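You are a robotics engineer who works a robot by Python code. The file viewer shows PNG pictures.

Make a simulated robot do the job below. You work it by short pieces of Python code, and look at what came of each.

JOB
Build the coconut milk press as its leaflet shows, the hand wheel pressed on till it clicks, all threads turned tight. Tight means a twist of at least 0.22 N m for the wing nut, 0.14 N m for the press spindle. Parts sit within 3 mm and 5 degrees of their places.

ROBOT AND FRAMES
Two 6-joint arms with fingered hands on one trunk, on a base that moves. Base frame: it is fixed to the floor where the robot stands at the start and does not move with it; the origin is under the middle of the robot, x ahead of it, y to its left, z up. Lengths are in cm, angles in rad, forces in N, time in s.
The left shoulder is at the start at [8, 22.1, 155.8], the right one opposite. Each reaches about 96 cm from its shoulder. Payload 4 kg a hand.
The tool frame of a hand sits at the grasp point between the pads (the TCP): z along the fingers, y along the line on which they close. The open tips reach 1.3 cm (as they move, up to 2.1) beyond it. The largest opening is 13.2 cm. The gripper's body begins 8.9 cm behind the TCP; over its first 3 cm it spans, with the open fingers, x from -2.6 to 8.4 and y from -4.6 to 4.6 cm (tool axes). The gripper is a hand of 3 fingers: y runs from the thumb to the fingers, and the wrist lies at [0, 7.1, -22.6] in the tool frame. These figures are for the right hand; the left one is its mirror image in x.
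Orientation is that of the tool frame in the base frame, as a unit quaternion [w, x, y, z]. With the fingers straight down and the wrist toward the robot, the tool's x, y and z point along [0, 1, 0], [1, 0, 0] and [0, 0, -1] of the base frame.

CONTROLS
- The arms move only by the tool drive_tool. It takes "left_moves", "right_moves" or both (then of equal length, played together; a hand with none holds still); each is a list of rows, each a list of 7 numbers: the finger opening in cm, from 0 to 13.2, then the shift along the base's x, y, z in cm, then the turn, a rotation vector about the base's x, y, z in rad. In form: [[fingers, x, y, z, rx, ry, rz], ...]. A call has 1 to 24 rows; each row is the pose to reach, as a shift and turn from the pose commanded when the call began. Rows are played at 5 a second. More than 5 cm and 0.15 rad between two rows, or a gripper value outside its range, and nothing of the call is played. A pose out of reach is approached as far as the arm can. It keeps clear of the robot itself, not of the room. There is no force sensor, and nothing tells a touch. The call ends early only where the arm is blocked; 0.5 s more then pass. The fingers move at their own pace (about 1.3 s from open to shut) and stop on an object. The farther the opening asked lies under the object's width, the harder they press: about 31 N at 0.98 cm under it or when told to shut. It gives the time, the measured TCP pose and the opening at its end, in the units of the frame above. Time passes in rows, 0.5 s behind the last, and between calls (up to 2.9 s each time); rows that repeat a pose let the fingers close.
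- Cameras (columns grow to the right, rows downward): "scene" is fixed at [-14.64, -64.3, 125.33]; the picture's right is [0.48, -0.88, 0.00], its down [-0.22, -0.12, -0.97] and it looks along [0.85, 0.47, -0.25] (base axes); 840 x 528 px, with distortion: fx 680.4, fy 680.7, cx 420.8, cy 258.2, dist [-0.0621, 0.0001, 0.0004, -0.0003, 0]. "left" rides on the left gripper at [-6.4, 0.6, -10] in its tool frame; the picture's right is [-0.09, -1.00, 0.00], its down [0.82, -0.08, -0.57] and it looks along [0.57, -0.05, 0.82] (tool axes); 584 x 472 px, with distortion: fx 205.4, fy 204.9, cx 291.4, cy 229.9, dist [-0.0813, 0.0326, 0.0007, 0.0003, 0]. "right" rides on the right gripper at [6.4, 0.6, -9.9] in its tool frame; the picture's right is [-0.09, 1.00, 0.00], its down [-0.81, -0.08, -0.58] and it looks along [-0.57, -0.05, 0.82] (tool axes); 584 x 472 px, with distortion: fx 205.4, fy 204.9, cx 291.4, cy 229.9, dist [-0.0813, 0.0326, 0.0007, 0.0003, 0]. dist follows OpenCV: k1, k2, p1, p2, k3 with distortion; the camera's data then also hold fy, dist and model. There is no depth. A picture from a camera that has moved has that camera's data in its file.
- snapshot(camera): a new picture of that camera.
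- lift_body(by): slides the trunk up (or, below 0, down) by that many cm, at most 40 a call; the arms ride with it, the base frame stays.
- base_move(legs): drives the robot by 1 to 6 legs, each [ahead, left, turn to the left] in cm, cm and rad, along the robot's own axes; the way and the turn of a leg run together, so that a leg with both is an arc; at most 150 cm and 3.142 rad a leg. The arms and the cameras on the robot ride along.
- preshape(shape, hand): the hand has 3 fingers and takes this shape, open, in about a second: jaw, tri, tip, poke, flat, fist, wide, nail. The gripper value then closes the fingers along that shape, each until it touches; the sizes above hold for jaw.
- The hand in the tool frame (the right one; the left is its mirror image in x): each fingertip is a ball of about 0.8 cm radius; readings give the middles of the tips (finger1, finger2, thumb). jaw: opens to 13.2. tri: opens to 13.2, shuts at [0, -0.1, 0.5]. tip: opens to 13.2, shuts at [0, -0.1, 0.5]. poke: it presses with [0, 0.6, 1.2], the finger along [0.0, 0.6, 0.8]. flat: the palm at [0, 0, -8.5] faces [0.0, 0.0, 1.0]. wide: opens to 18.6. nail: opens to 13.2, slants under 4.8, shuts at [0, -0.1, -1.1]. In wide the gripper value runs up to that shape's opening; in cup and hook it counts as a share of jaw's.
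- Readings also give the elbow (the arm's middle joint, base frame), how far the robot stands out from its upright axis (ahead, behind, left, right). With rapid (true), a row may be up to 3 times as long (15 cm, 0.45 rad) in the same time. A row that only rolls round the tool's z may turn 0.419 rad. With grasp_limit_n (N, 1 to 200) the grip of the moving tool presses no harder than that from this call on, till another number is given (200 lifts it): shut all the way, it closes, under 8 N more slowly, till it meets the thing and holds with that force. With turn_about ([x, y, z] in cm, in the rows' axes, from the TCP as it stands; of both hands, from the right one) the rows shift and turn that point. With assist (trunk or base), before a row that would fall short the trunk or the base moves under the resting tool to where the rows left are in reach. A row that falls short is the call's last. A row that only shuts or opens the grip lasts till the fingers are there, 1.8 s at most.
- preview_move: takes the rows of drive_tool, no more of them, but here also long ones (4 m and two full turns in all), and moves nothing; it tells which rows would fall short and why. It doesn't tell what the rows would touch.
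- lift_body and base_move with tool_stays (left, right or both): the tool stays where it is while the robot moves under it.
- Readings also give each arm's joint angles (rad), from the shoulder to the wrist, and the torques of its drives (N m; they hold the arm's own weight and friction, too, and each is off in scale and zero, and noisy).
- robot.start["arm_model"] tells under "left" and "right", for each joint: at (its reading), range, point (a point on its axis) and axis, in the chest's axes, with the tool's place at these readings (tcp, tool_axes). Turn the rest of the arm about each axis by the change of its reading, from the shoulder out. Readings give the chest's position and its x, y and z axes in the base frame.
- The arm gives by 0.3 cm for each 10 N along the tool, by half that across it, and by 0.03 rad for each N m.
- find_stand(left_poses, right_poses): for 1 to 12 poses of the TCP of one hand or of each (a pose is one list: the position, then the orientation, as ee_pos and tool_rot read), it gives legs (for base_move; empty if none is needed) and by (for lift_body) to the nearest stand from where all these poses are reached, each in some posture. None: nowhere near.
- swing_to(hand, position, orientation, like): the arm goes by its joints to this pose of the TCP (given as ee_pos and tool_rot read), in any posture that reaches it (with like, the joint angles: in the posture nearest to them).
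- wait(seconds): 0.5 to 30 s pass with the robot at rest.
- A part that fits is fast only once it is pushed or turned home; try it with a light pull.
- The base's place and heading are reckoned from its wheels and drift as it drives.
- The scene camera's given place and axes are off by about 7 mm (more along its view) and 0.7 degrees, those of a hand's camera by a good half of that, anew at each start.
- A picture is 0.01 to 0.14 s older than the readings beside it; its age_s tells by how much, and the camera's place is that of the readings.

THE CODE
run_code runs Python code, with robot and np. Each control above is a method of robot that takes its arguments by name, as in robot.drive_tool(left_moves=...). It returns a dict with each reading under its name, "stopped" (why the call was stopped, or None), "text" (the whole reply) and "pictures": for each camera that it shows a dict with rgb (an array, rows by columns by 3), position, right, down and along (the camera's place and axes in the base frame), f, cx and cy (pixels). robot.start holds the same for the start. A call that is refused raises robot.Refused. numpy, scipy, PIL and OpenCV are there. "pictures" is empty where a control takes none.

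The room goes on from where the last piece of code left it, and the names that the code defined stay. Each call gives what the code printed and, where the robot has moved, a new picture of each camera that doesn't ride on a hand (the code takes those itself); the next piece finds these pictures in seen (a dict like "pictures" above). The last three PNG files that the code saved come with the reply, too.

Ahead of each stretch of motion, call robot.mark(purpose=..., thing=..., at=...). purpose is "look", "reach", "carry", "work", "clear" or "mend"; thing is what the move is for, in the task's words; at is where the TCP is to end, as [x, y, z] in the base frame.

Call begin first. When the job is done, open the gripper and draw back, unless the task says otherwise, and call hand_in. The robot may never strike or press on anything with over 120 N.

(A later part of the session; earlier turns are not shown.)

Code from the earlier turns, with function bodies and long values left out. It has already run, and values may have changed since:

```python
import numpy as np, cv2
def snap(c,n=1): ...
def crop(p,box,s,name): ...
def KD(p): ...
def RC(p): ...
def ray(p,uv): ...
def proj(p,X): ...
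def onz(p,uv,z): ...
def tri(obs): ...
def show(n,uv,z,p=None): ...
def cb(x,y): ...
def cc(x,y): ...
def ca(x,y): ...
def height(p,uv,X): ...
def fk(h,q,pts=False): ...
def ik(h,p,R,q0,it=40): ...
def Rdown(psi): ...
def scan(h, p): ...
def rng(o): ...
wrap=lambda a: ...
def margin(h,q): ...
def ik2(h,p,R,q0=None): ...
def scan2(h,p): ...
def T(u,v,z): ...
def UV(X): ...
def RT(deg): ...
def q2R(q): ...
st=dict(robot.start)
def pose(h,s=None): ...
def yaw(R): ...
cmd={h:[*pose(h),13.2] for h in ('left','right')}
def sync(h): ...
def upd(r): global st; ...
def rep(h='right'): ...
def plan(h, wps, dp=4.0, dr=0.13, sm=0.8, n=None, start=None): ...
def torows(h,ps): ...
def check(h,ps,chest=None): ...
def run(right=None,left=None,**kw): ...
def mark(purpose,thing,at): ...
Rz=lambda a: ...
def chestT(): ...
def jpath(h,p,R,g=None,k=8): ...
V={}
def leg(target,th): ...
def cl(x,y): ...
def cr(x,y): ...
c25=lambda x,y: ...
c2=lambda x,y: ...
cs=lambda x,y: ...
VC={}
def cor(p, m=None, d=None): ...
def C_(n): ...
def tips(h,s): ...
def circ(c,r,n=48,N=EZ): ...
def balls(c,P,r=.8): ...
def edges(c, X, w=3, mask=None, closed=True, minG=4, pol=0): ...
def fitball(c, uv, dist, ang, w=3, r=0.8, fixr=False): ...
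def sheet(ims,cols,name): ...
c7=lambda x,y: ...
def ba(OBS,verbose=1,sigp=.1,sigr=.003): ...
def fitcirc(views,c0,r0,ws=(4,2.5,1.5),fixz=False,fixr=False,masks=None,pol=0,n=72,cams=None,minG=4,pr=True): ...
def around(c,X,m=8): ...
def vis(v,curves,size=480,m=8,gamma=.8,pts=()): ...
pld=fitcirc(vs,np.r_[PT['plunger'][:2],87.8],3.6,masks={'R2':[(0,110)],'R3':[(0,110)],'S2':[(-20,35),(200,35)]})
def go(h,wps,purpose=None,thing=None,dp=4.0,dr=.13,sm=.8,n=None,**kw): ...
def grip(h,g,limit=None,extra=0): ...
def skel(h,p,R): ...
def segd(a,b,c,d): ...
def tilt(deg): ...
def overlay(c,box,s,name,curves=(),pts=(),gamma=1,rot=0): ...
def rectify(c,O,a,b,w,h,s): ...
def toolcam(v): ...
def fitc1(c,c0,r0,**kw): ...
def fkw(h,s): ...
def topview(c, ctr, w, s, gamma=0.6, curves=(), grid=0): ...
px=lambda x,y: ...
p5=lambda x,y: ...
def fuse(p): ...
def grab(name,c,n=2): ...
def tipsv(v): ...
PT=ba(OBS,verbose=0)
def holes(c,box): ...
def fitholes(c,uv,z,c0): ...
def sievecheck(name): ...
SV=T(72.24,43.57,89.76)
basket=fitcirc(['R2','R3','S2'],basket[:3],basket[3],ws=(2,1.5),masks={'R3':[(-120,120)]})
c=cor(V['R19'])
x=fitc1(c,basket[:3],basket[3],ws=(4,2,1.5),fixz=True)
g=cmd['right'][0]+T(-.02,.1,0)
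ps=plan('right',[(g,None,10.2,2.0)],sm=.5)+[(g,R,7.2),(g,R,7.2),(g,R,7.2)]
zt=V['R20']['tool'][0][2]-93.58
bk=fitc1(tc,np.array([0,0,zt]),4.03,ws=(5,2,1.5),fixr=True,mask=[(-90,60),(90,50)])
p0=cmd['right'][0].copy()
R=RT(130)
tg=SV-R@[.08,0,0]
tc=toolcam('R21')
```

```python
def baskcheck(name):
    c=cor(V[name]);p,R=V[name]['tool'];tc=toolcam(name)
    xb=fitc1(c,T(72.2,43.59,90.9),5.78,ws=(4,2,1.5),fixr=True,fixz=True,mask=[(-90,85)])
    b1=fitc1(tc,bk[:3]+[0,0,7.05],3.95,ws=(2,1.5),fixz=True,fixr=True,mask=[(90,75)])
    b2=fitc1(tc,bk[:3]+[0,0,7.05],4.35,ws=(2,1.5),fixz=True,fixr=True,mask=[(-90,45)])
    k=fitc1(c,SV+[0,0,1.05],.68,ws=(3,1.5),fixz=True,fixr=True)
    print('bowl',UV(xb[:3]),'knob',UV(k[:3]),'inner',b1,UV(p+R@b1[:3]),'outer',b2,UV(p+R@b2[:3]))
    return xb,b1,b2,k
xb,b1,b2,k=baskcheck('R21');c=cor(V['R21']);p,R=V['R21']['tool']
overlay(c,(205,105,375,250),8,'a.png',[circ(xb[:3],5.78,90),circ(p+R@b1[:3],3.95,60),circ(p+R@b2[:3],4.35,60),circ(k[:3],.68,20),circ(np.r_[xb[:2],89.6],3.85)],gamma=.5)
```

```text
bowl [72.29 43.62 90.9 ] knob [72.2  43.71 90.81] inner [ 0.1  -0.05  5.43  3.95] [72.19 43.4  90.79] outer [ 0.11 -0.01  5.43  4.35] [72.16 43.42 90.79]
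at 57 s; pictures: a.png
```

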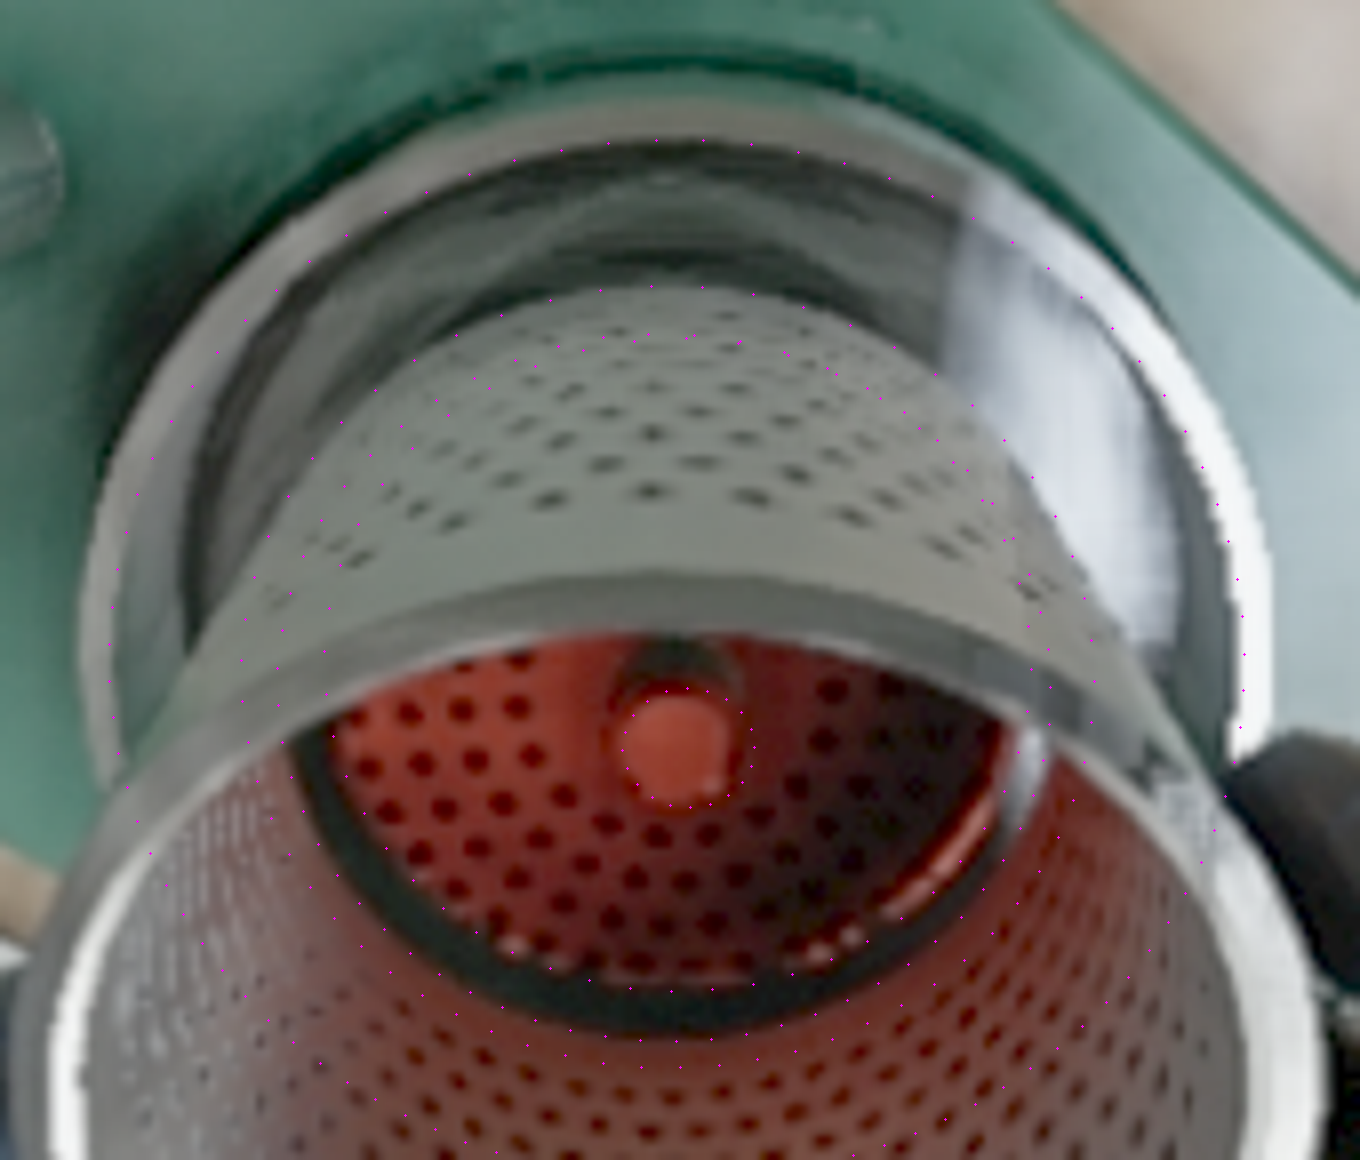

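```python
g=cmd['right'][0]+T(.08,.2,0)
go('right',[(np.r_[g[:2],95.7],None,None,.5),(np.r_[g[:2],94.6],None,None,.5)],'carry','basket',sm=.4)
grab('R22','right',3);baskcheck('R22');print(st['right_fingertips'],st['right_joint torques'])
overlay(cor(V['R22']),(140,70,440,370),4,'a.png',gamma=.6)
```

```text
right t 58.4 uvz [72.44 43.87 94.58] yaw 129.9 err [ 0.06  0.05 -0.02] roterr(deg) [-0.06  0.1  -0.1 ] open 7.89 q [-0.89  0.71  0.    0.9  -0.69 -1.72 -1.45]
bowl [72.32 43.63 90.9 ] knob [72.32 43.51 90.81] inner [ 0.14 -0.01  5.43  3.95] [72.32 43.68 89.14] outer [0.02 0.11 5.43 4.35] [72.33 43.85 89.14]
[[1.24, 4.81, 0.57], [-1.15, 4.81, 0.46], [0.02, -4.96, 0.4]] [1.16, 23.67, 0.57, 8.93, -0.53, 0.01, 0.06]
at 58 s; pictures: scene, a.png
```

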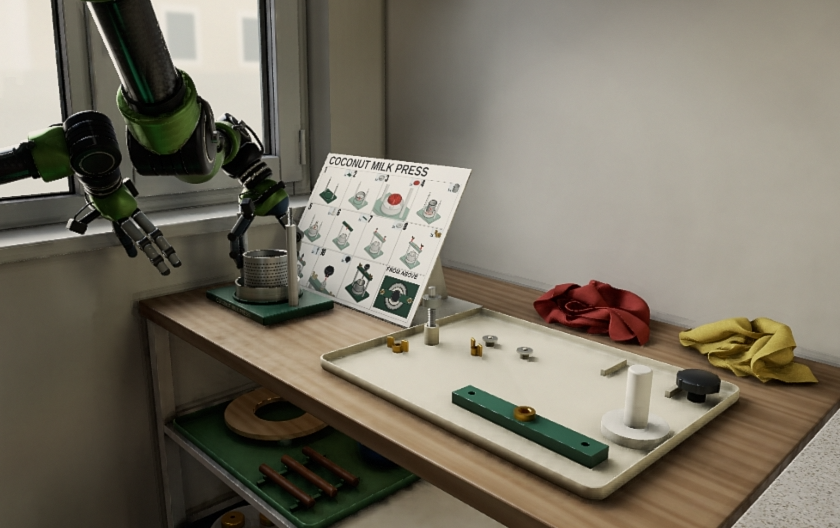

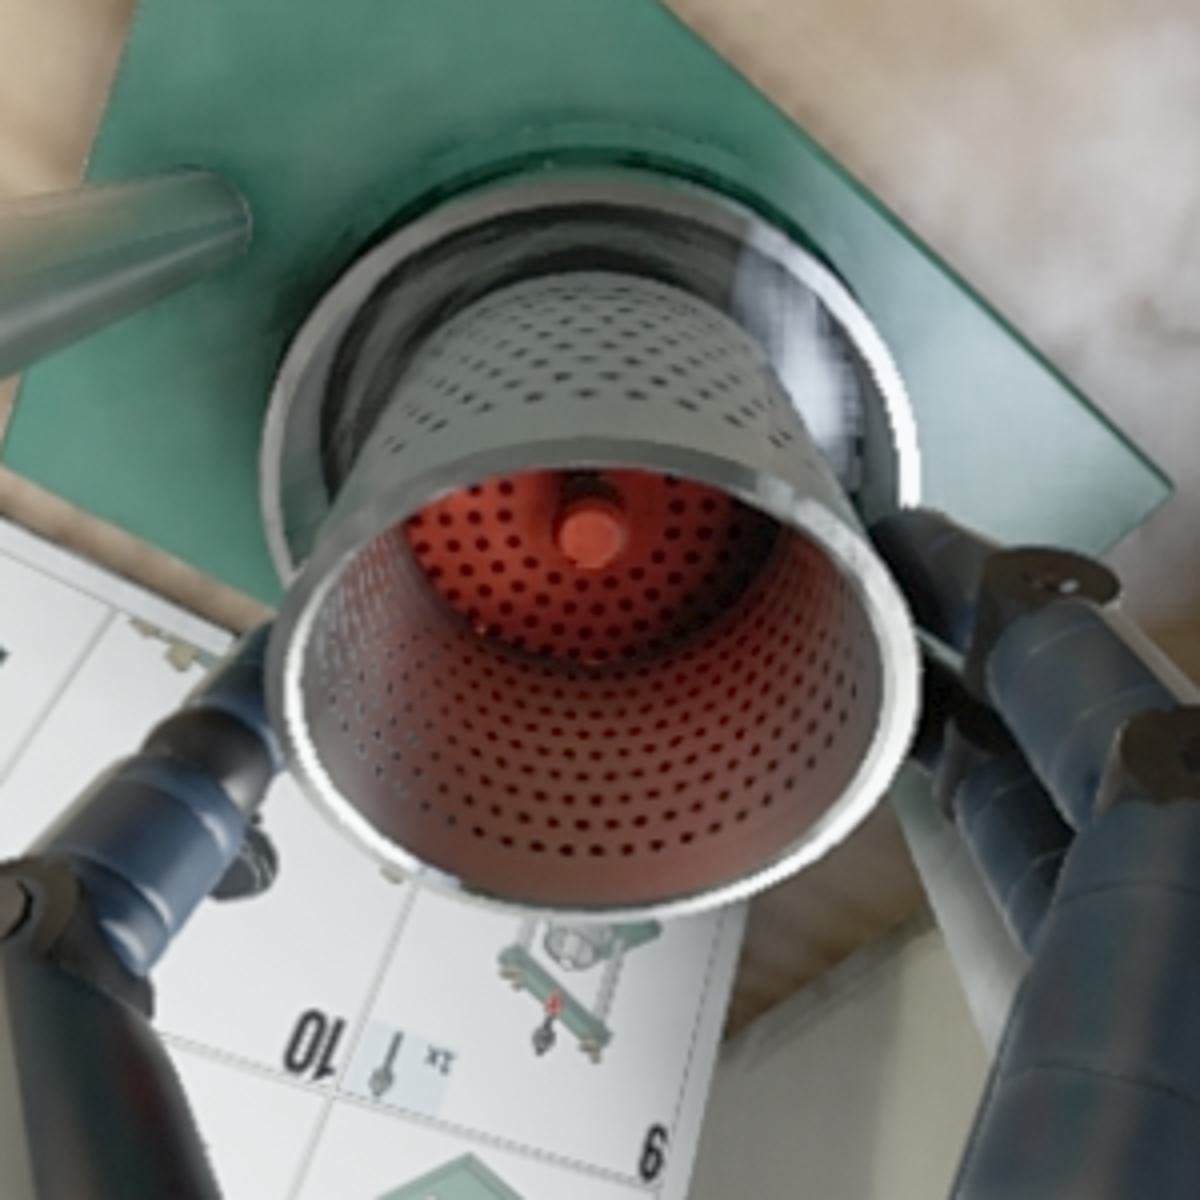

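```python
g=cmd['right'][0]+T(-.08,-.14,0)
go('right',[(np.r_[g[:2],93.6],None,None,.5)],'carry','basket',sm=.4)
grab('R23','right',3);print(st['right_fingertips'],st['right_joint torques'])
c=cor(V['R23']);x=fitc1(c,np.r_[SV[:2],95.45],4.03,ws=(5,2,1.5),fixr=True,mask=[(-90,60),(90,50)]);print(UV(x[:3]))
overlay(c,(140,70,440,370),4,'a.png',[circ(x[:3],4.03)],gamma=.6)
```

```text
right t 59.4 uvz [72.22 43.53 94.13] yaw 130.0 err [-0.08 -0.15  0.53] roterr(deg) [ 0.16 -0.04  0.01] open 7.83 q [-0.89  0.71  0.    0.88 -0.69 -1.71 -1.44]
[[1.24, 4.81, 0.57], [-1.15, 4.81, 0.46], [0.02, -4.96, 0.4]] [1.87, 17.54, 0.16, 6.45, -0.01, 0.79, 0.18]
[72.25 43.49 95.79]
at 59 s; pictures: scene, a.png
```

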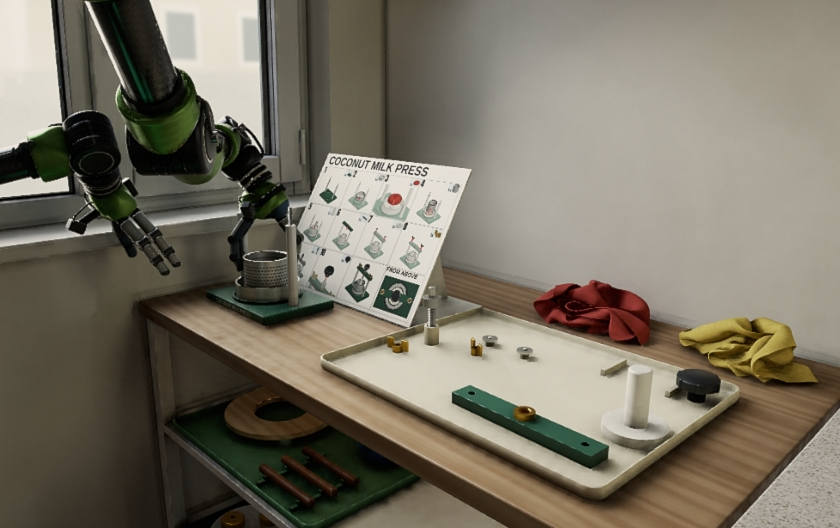

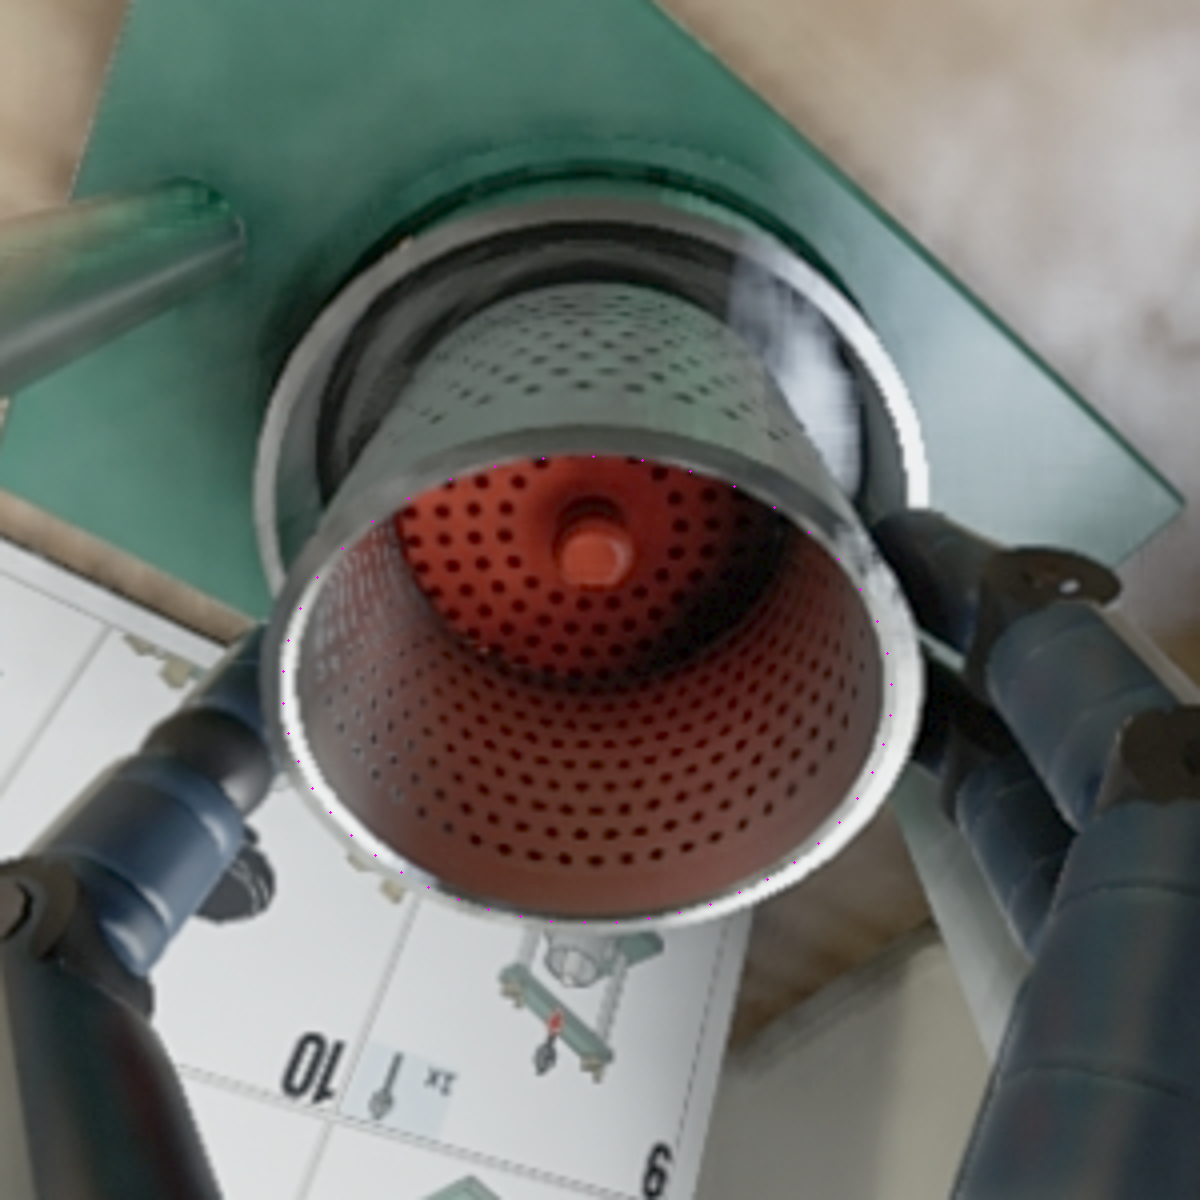

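```python
p0=cmd['right'][0]+[0,0,.4];R=cmd['right'][1];P=PT['plunger']
mark('clear','basket',p0+[0,0,3])
ps0=[(p0,R,9.0),(p0,R,10.2)]
ps=plan('right',[(p0+[0,0,3],None,10.2,2),(p0+[0,0,8],None,9),(np.r_[p0[:2],109.5],RT(146),6),(T(72,28,109.5),RT(144),6),(np.r_[P[:2],103]+T(0,6,0),RT(122),5),(np.r_[P[:2],101],RT(120),5),(np.r_[P[:2],97.5],RT(120),5,2.5)],start=[p0,R,10.2])
m,q=check('right',ps);print(len(ps),m);assert m.min()>.02
run(right=ps0+ps[:3])
grab('R24','right',3)
mark('reach','plunger',ps[-1][0])
run(right=ps[3:]);rep()
grab('R25','right',3);c=cor(V['R25']);grab('S25','scene')
overlay(c,(0,0,584,472),2.3,'a.png',[circ(P,1.3),circ(pld[:3],3.9)]+balls(c,tipsv('R25')),[PT[k] for k in PT],gamma=1.3)
```

```text
27 [0.3  0.25 0.19 0.15 0.14 0.13 0.11 0.1  0.09 0.09 0.1  0.11 0.14 0.16 0.19 0.23 0.27 0.31 0.35 0.39 0.41 0.38 0.36 0.35 0.34 0.35 0.36]
right t 67.1 uvz [ 75.98 -31.09  97.51] yaw 120.0 err [ 0.05 -0.15  0.01] roterr(deg) [ 0.14 -0.31  0.05] open 5.06 q [ 0.54  0.38  0.    1.53 -0.32 -1.29 -2.65]
at 67 s; pictures: scene, a.png
```

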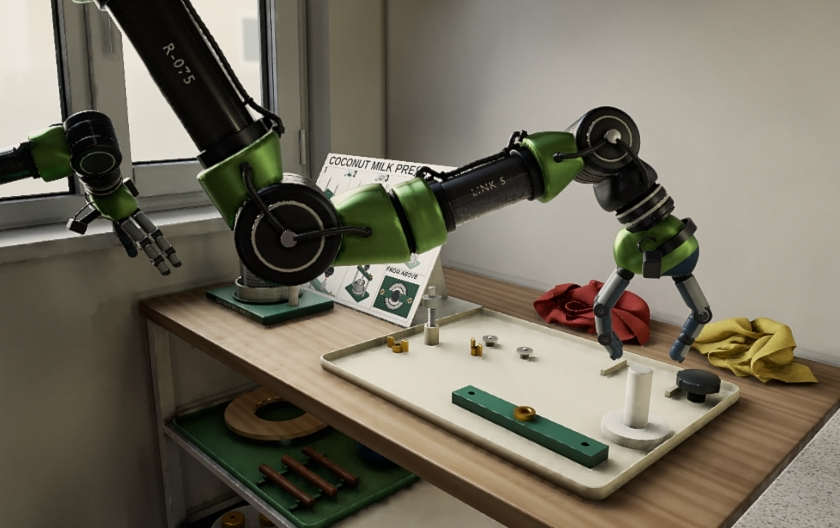

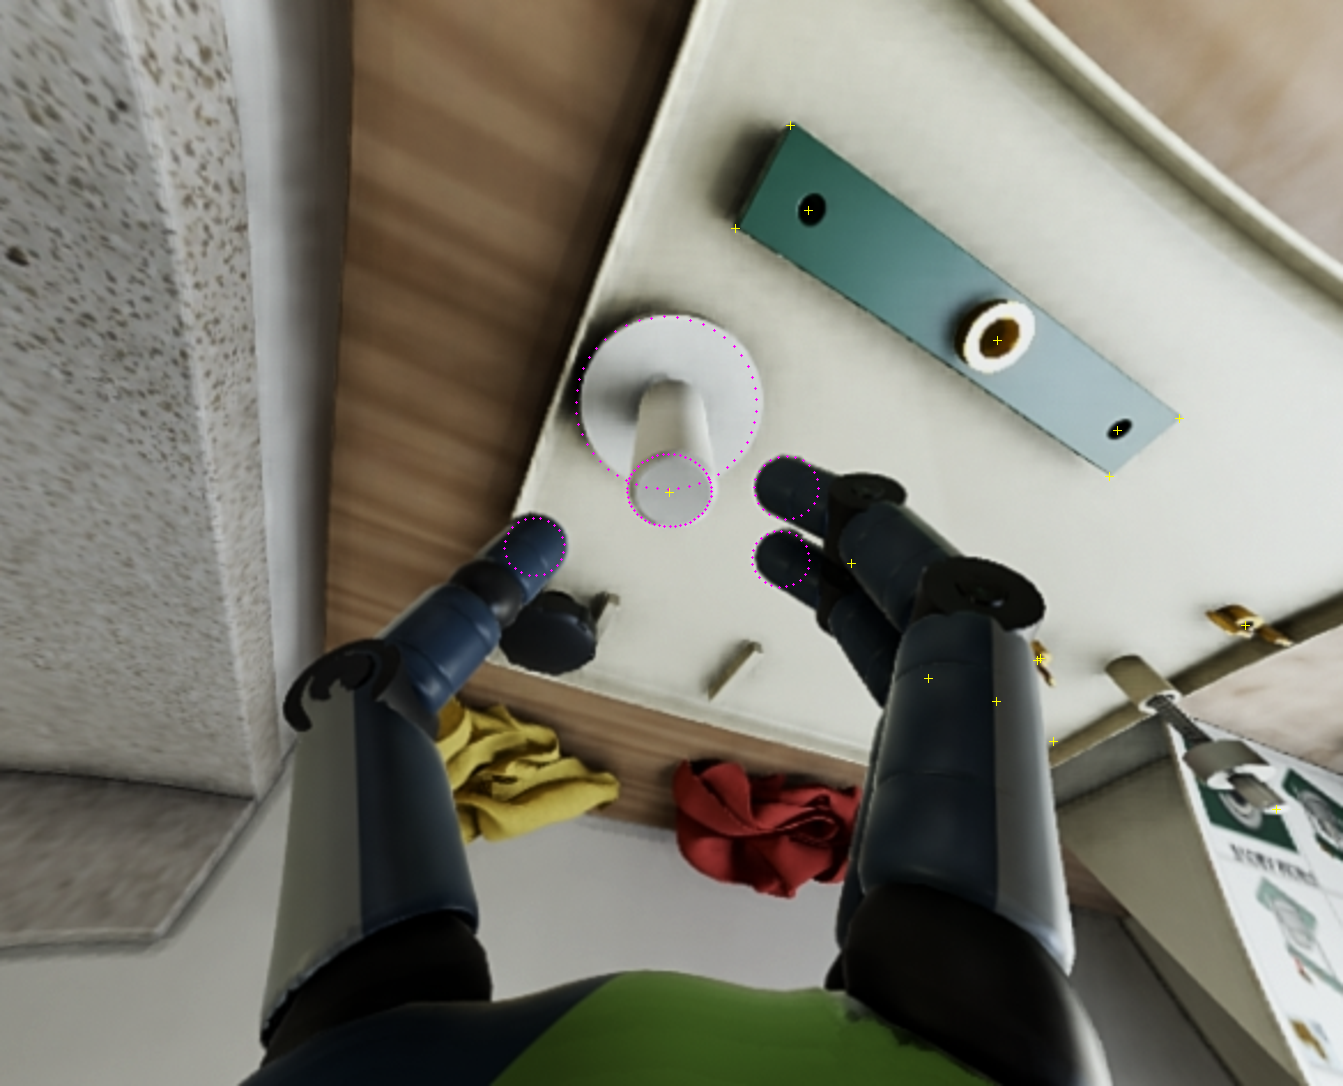

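```python
c=cor(V['R25']);p,R=V['R25']['tool']
x=fitc1(c,P,1.33,ws=(3,1.5),fixz=True,mask=[(90,100)],minG=2);print('stem',UV(x[:3]),x[3])
d=x[:3]-(p+R@[0,.18,0]);g=cmd['right'][0]+d;g[2]=94.3;R=cmd['right'][1];print(UV(d))
ps=plan('right',[(g,None,4.2,1.8)],sm=.5)+[(g,R,1.0)]*3
mark('reach','plunger',g)
run(right=ps,grasp_limit_n=15);rep();print(st['right_fingertips'])
grab('R26','right',3);tc=toolcam('R26');z0=V['R26']['tool'][0][2]
pd=fitc1(tc,np.array([0,.18,z0-87.86]),3.9,ws=(4,2,1.5),fixz=True,mask=[(0,30),(180,30),(-90,90)],minG=2);print(pd)
c24=cor(V['R24']);bx=fitc1(c24,np.r_[SV[:2],95.6],4.03,ws=(5,2,1.5),fixz=True);print('basket',UV(bx[:3]),bx[3])
sheet([overlay(tc,(210,110,370,290),4.3,None,[circ(pd[:3],pd[3]),circ(pd[:3]+[0,0,1.3],pd[3])],gamma=1.2),vis(c24,[circ(bx[:3],bx[3])],700,m=25)],2,'a.png')
```

```text
stem [ 75.94 -30.92  94.81] 1.2652077039211564
[-0.01  0.04 -2.68]
right t 70.2 uvz [ 75.92 -30.99  94.16] yaw 120.0 err [ 0.   -0.09 -0.14] roterr(deg) [ 0.14 -0.31  0.05] open 2.28 q [ 0.54  0.35  0.    1.47 -0.33 -1.21 -2.62]
[[1.24, 1.69, 0.36], [-1.23, 1.87, 0.44], [0.04, -1.86, 0.31]]
[-0.09  0.03  6.36  3.97]
basket [72.36 43.58 95.6 ] 3.9808646021261413
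at 70 s; pictures: scene, a.png
```

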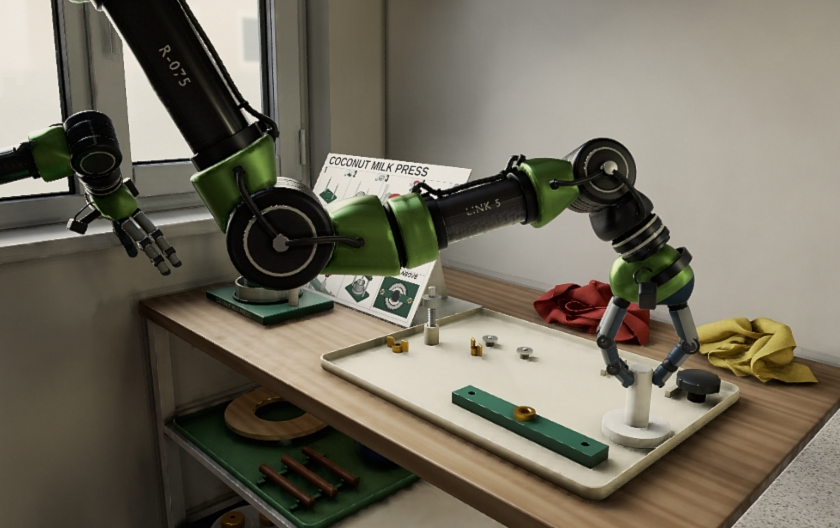

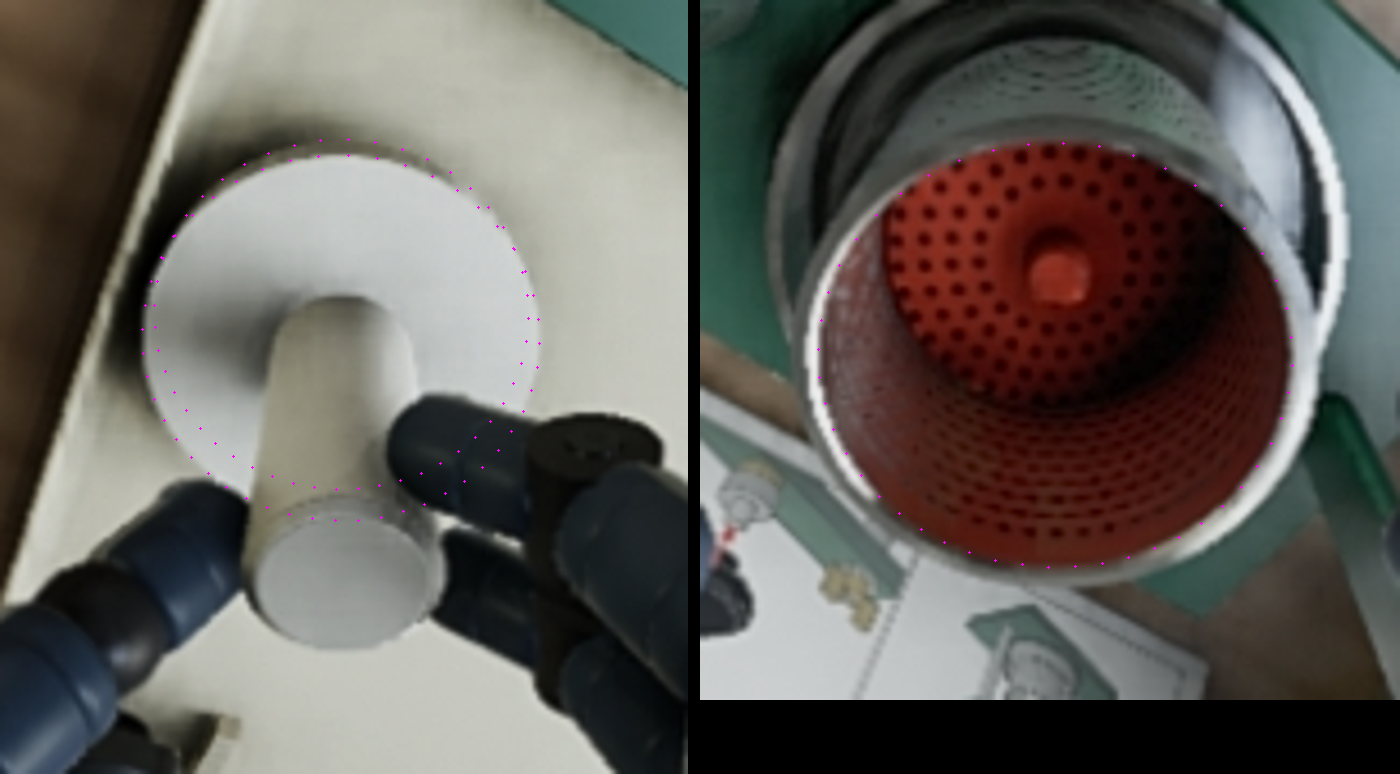

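```python
p0=cmd['right'][0].copy();R=RT(135);BK=T(72.3,43.57,95.65);tg=BK-R@[-.09,.03,0]
go('right',[(p0+[0,0,3],None,None,1.5),(p0+T(0,3,9),RT(122),None),(T(72,5,112),RT(146),None),(T(71.5,26,115.2),RT(158),None),(np.r_[tg[:2],115.2],RT(158),None),(np.r_[tg[:2],108],RT(143),None,3),(np.r_[tg[:2],104.5],R,None,2)],'carry','plunger')
grab('R27','right',4);grab('S27','scene',2);grab('L27','left');VC['L27']=VC['L7']
def plcheck(name,show=True):
    c=cor(V[name]);p,R=V[name]['tool'];tc=toolcam(name)
    xb=fitc1(c,T(72.2,43.59,90.9),5.78,ws=(4,2,1.5),fixr=True,fixz=True,mask=[(-90,85)])
    x=fitc1(tc,pd[:3],3.95,ws=(2,1.5),fixz=True,mask=[(0,30),(180,30),(-90,90)],minG=2)
    xo=fitc1(c,BK,4.35,ws=(2,1.5),fixz=True,fixr=True,mask=[(-90,90)],minG=2)
    print('bowl',UV(xb[:3]),'basket',UV(xo[:3]),'disc',x,UV(p+R@x[:3]),st['right_joint torques'])
    if show: overlay(c,(205,95,375,250),7,'a.png',[circ(xb[:3],5.78,90),circ(p+R@x[:3],x[3],60),circ(xo[:3],4.35,60)],gamma=.7)
plcheck('R27')
sheet([overlay(C_('L27'),(195,230,305,370),5,None,gamma=1,rot=180),overlay(C_('S27'),(215,170,315,310),5,None,gamma=.7)],2,'b.png')
```

```text
right t 78.0 uvz [ 72.24  43.43 104.3 ] yaw 135.2 err [-0.02 -0.06 -0.2 ] roterr(deg) [0.1  0.06 0.18] open 2.14 q [-0.89  0.69  0.    1.21 -0.74 -1.88 -1.72]
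bowl [72.26 43.69 90.9 ] basket [72.19 43.66 95.65] disc [-0.26 -0.1   6.36  4.  ] [72.41 43.6  98.02] [0.92, 21.89, 0.45, 8.65, -0.66, -0.05, -0.15]
at 78 s; pictures: scene, a.png, b.png
```

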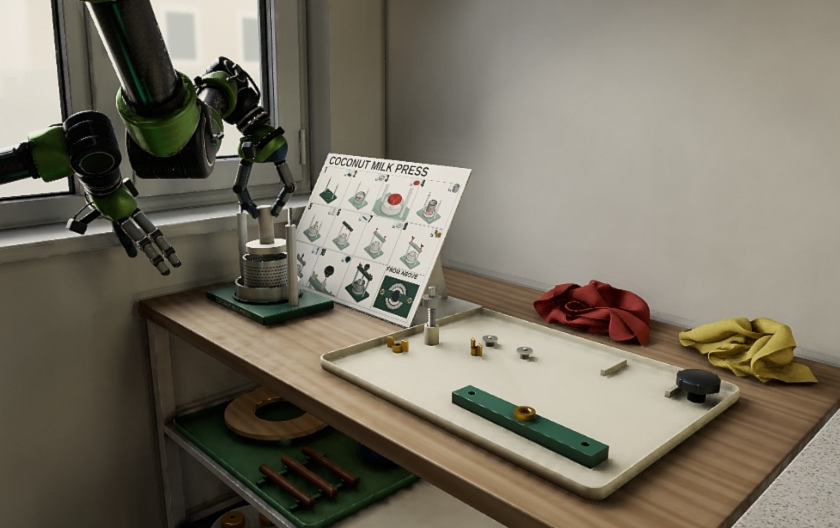

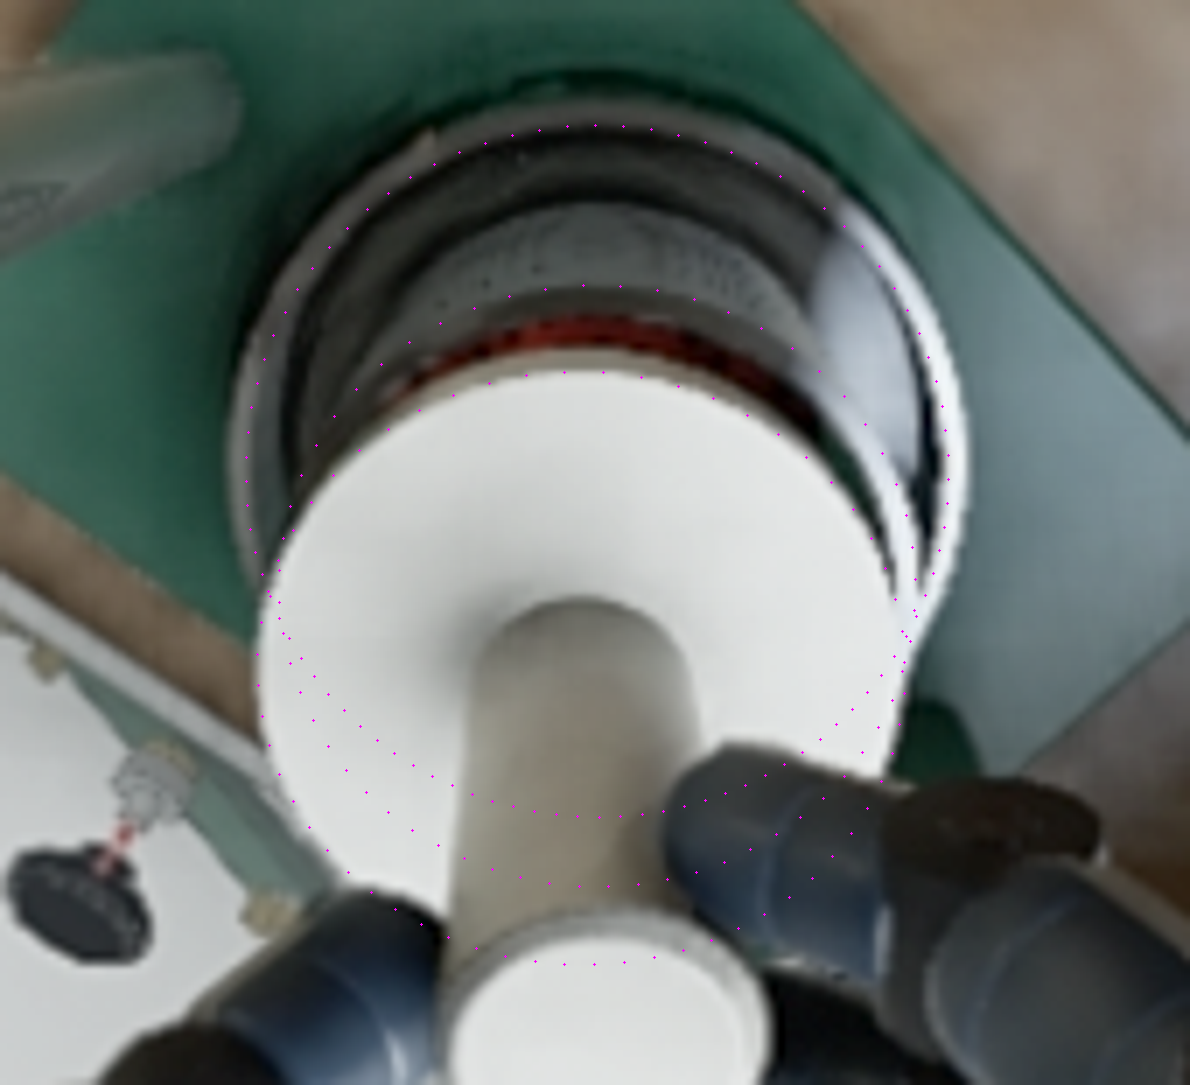

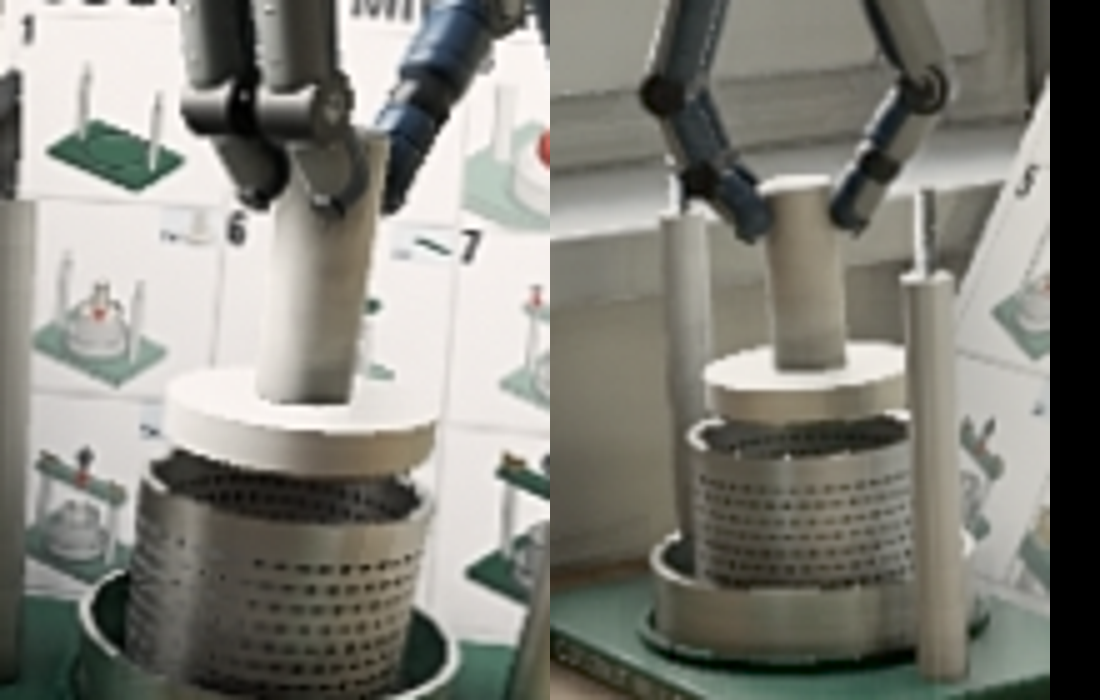

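```python
g=cmd['right'][0]+T(-.16,.06,0)
go('right',[(np.r_[g[:2],103.8],None,None,.5),(np.r_[g[:2],102.4],None,None,.5)],'carry','plunger',sm=.4)
grab('R28','right',3);plcheck('R28');print(st['right_fingertips'])
```

```text
right t 79.9 uvz [ 72.18  43.27 102.4 ] yaw 135.2 err [ 0.08 -0.27  0.  ] roterr(deg) [0.1  0.06 0.18] open 2.13 q [-0.89  0.68  0.    1.18 -0.73 -1.85 -1.68]
bowl [72.37 43.56 90.9 ] basket [72.3  43.52 95.65] disc [-0.24 -0.03  6.36  4.  ] [72.39 43.5  96.01] [0.52, 21.47, 0.17, 8.86, -0.68, -0.06, -0.02]
[[1.21, 1.46, 0.56], [-1.2, 1.79, 0.42], [-0.02, -1.76, 0.33]]
at 80 s; pictures: scene, a.png
```

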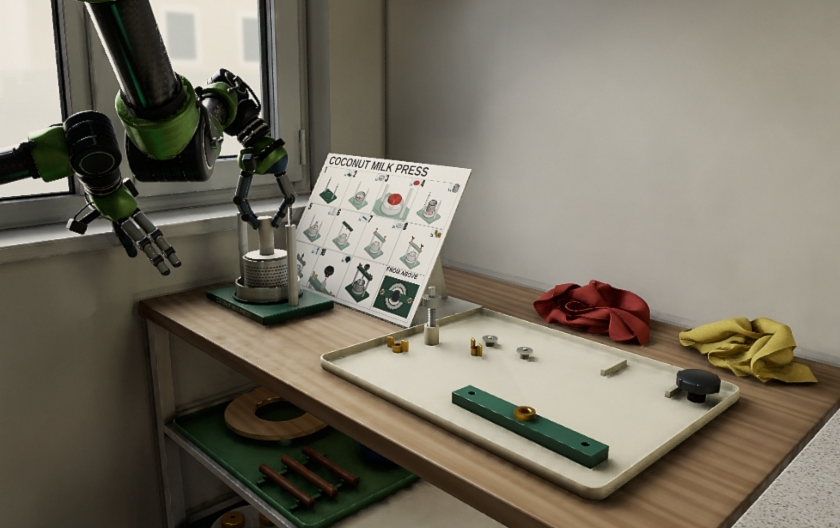

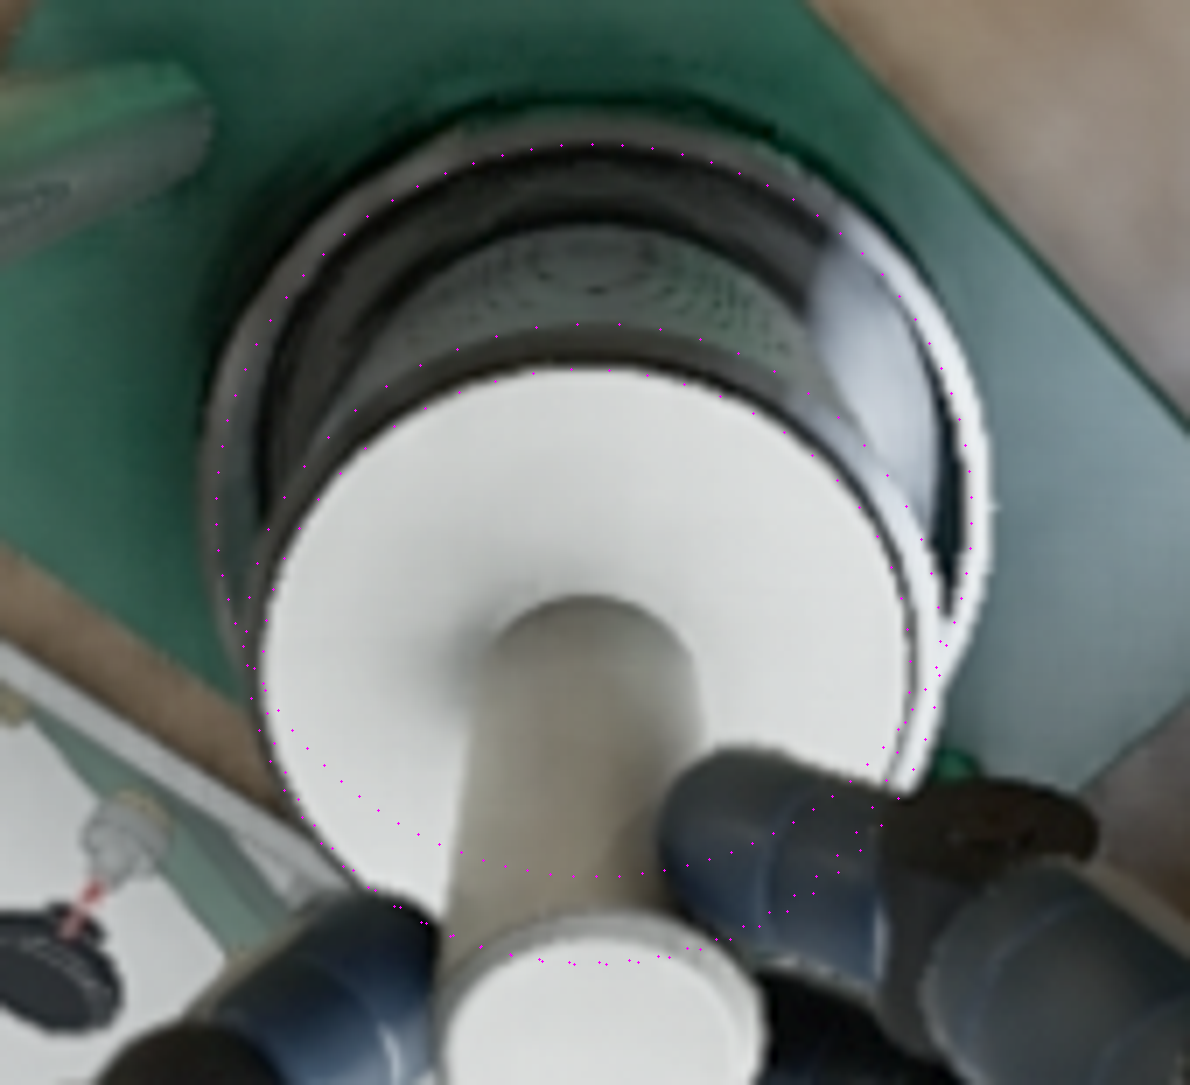

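```python
g=cmd['right'][0]+T(0,.05,0)
go('right',[(np.r_[g[:2],99.4],None,None,1.2),(np.r_[g[:2],98.3],None,None,.6)],'carry','plunger',sm=.5)
print(st['right_fingertips'],st['right_joint torques'])
grab('R29','right',3);overlay(cor(V['R29']),(160,80,420,330),4.5,'a.png',gamma=.7)
```

```text
right t 81.4 uvz [72.17 43.46 98.08] yaw 135.2 err [ 0.08 -0.14 -0.22] roterr(deg) [0.1  0.06 0.18] open 2.13 q [-0.89  0.67  0.    1.07 -0.71 -1.76 -1.61]
[[1.21, 1.46, 0.56], [-1.2, 1.79, 0.42], [-0.02, -1.76, 0.33]] [1.59, 21.22, 0.45, 9.22, -0.49, -0.05, 0.0]
at 81 s; pictures: scene, a.png
```

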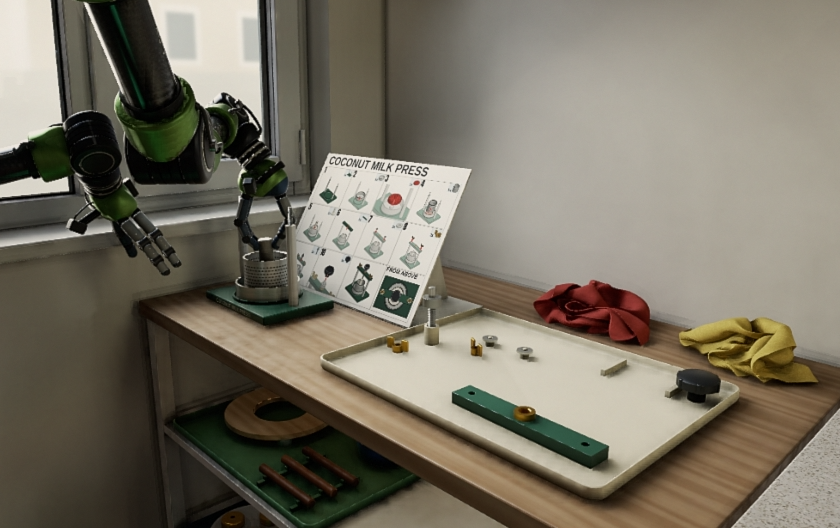

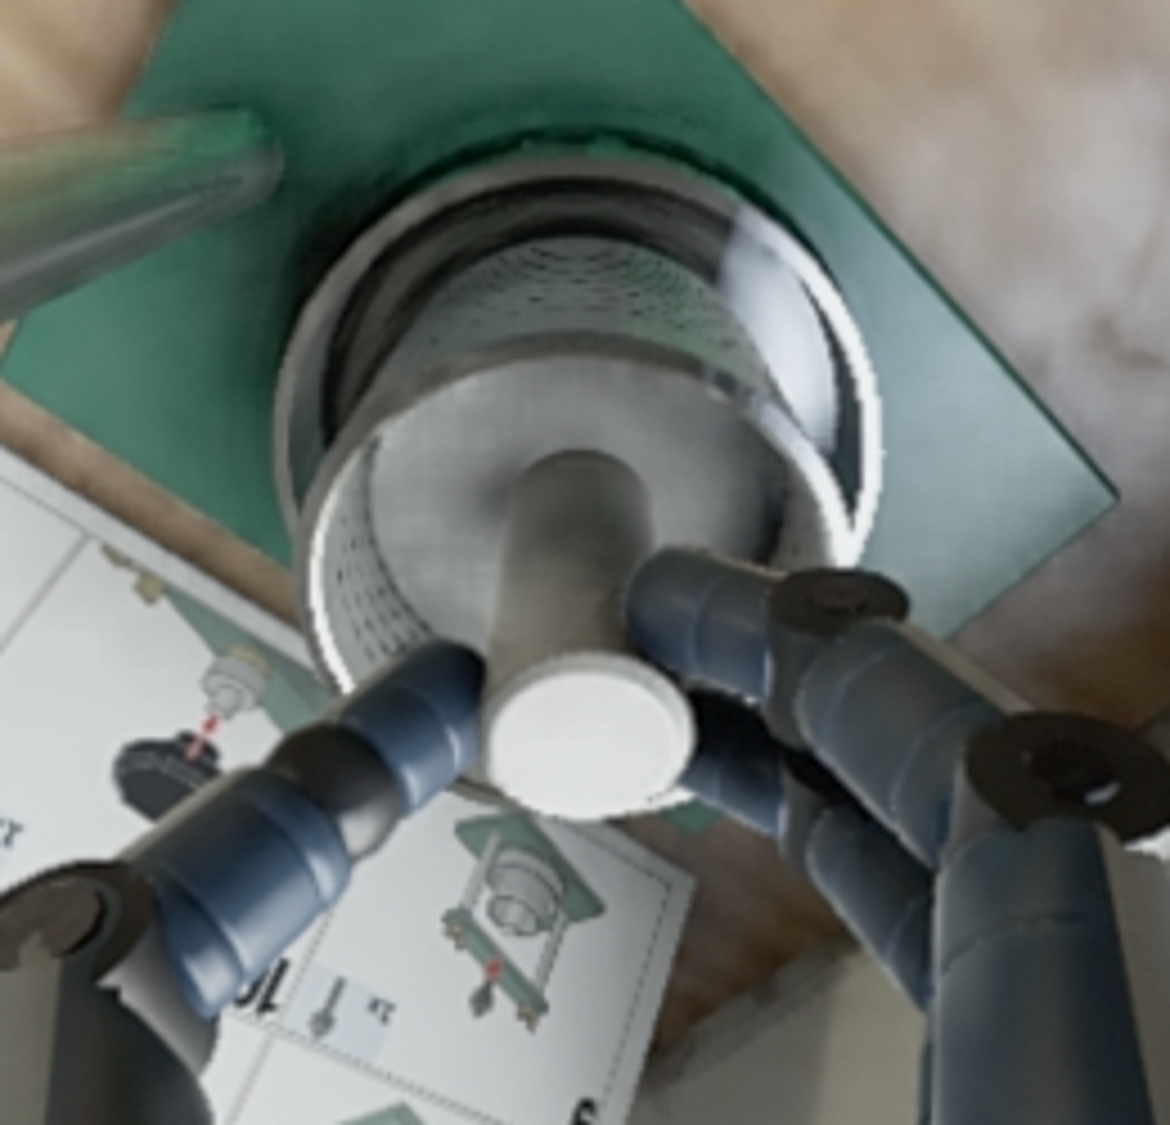

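```python
g=cmd['right'][0].copy()
go('right',[(np.r_[g[:2],97.15],None,None,.5)],'carry','plunger',sm=.4)
print(st['right_fingertips'],st['right_joint torques'])
grab('R30','right',3);overlay(cor(V['R30']),(160,80,420,330),4.5,'a.png',gamma=.7)
```

```text
right t 82.6 uvz [72.12 43.5  97.24] yaw 135.2 err [ 0.02 -0.09  0.09] roterr(deg) [ 0.16 -0.04  0.18] open 2.11 q [-0.89  0.67  0.    1.05 -0.7  -1.74 -1.59]
[[1.24, 1.53, 0.45], [-1.2, 1.79, 0.42], [-0.03, -1.98, 0.27]] [1.0, 19.77, 0.37, 7.21, -0.24, 0.08, -0.05]
at 83 s; pictures: scene, a.png
```

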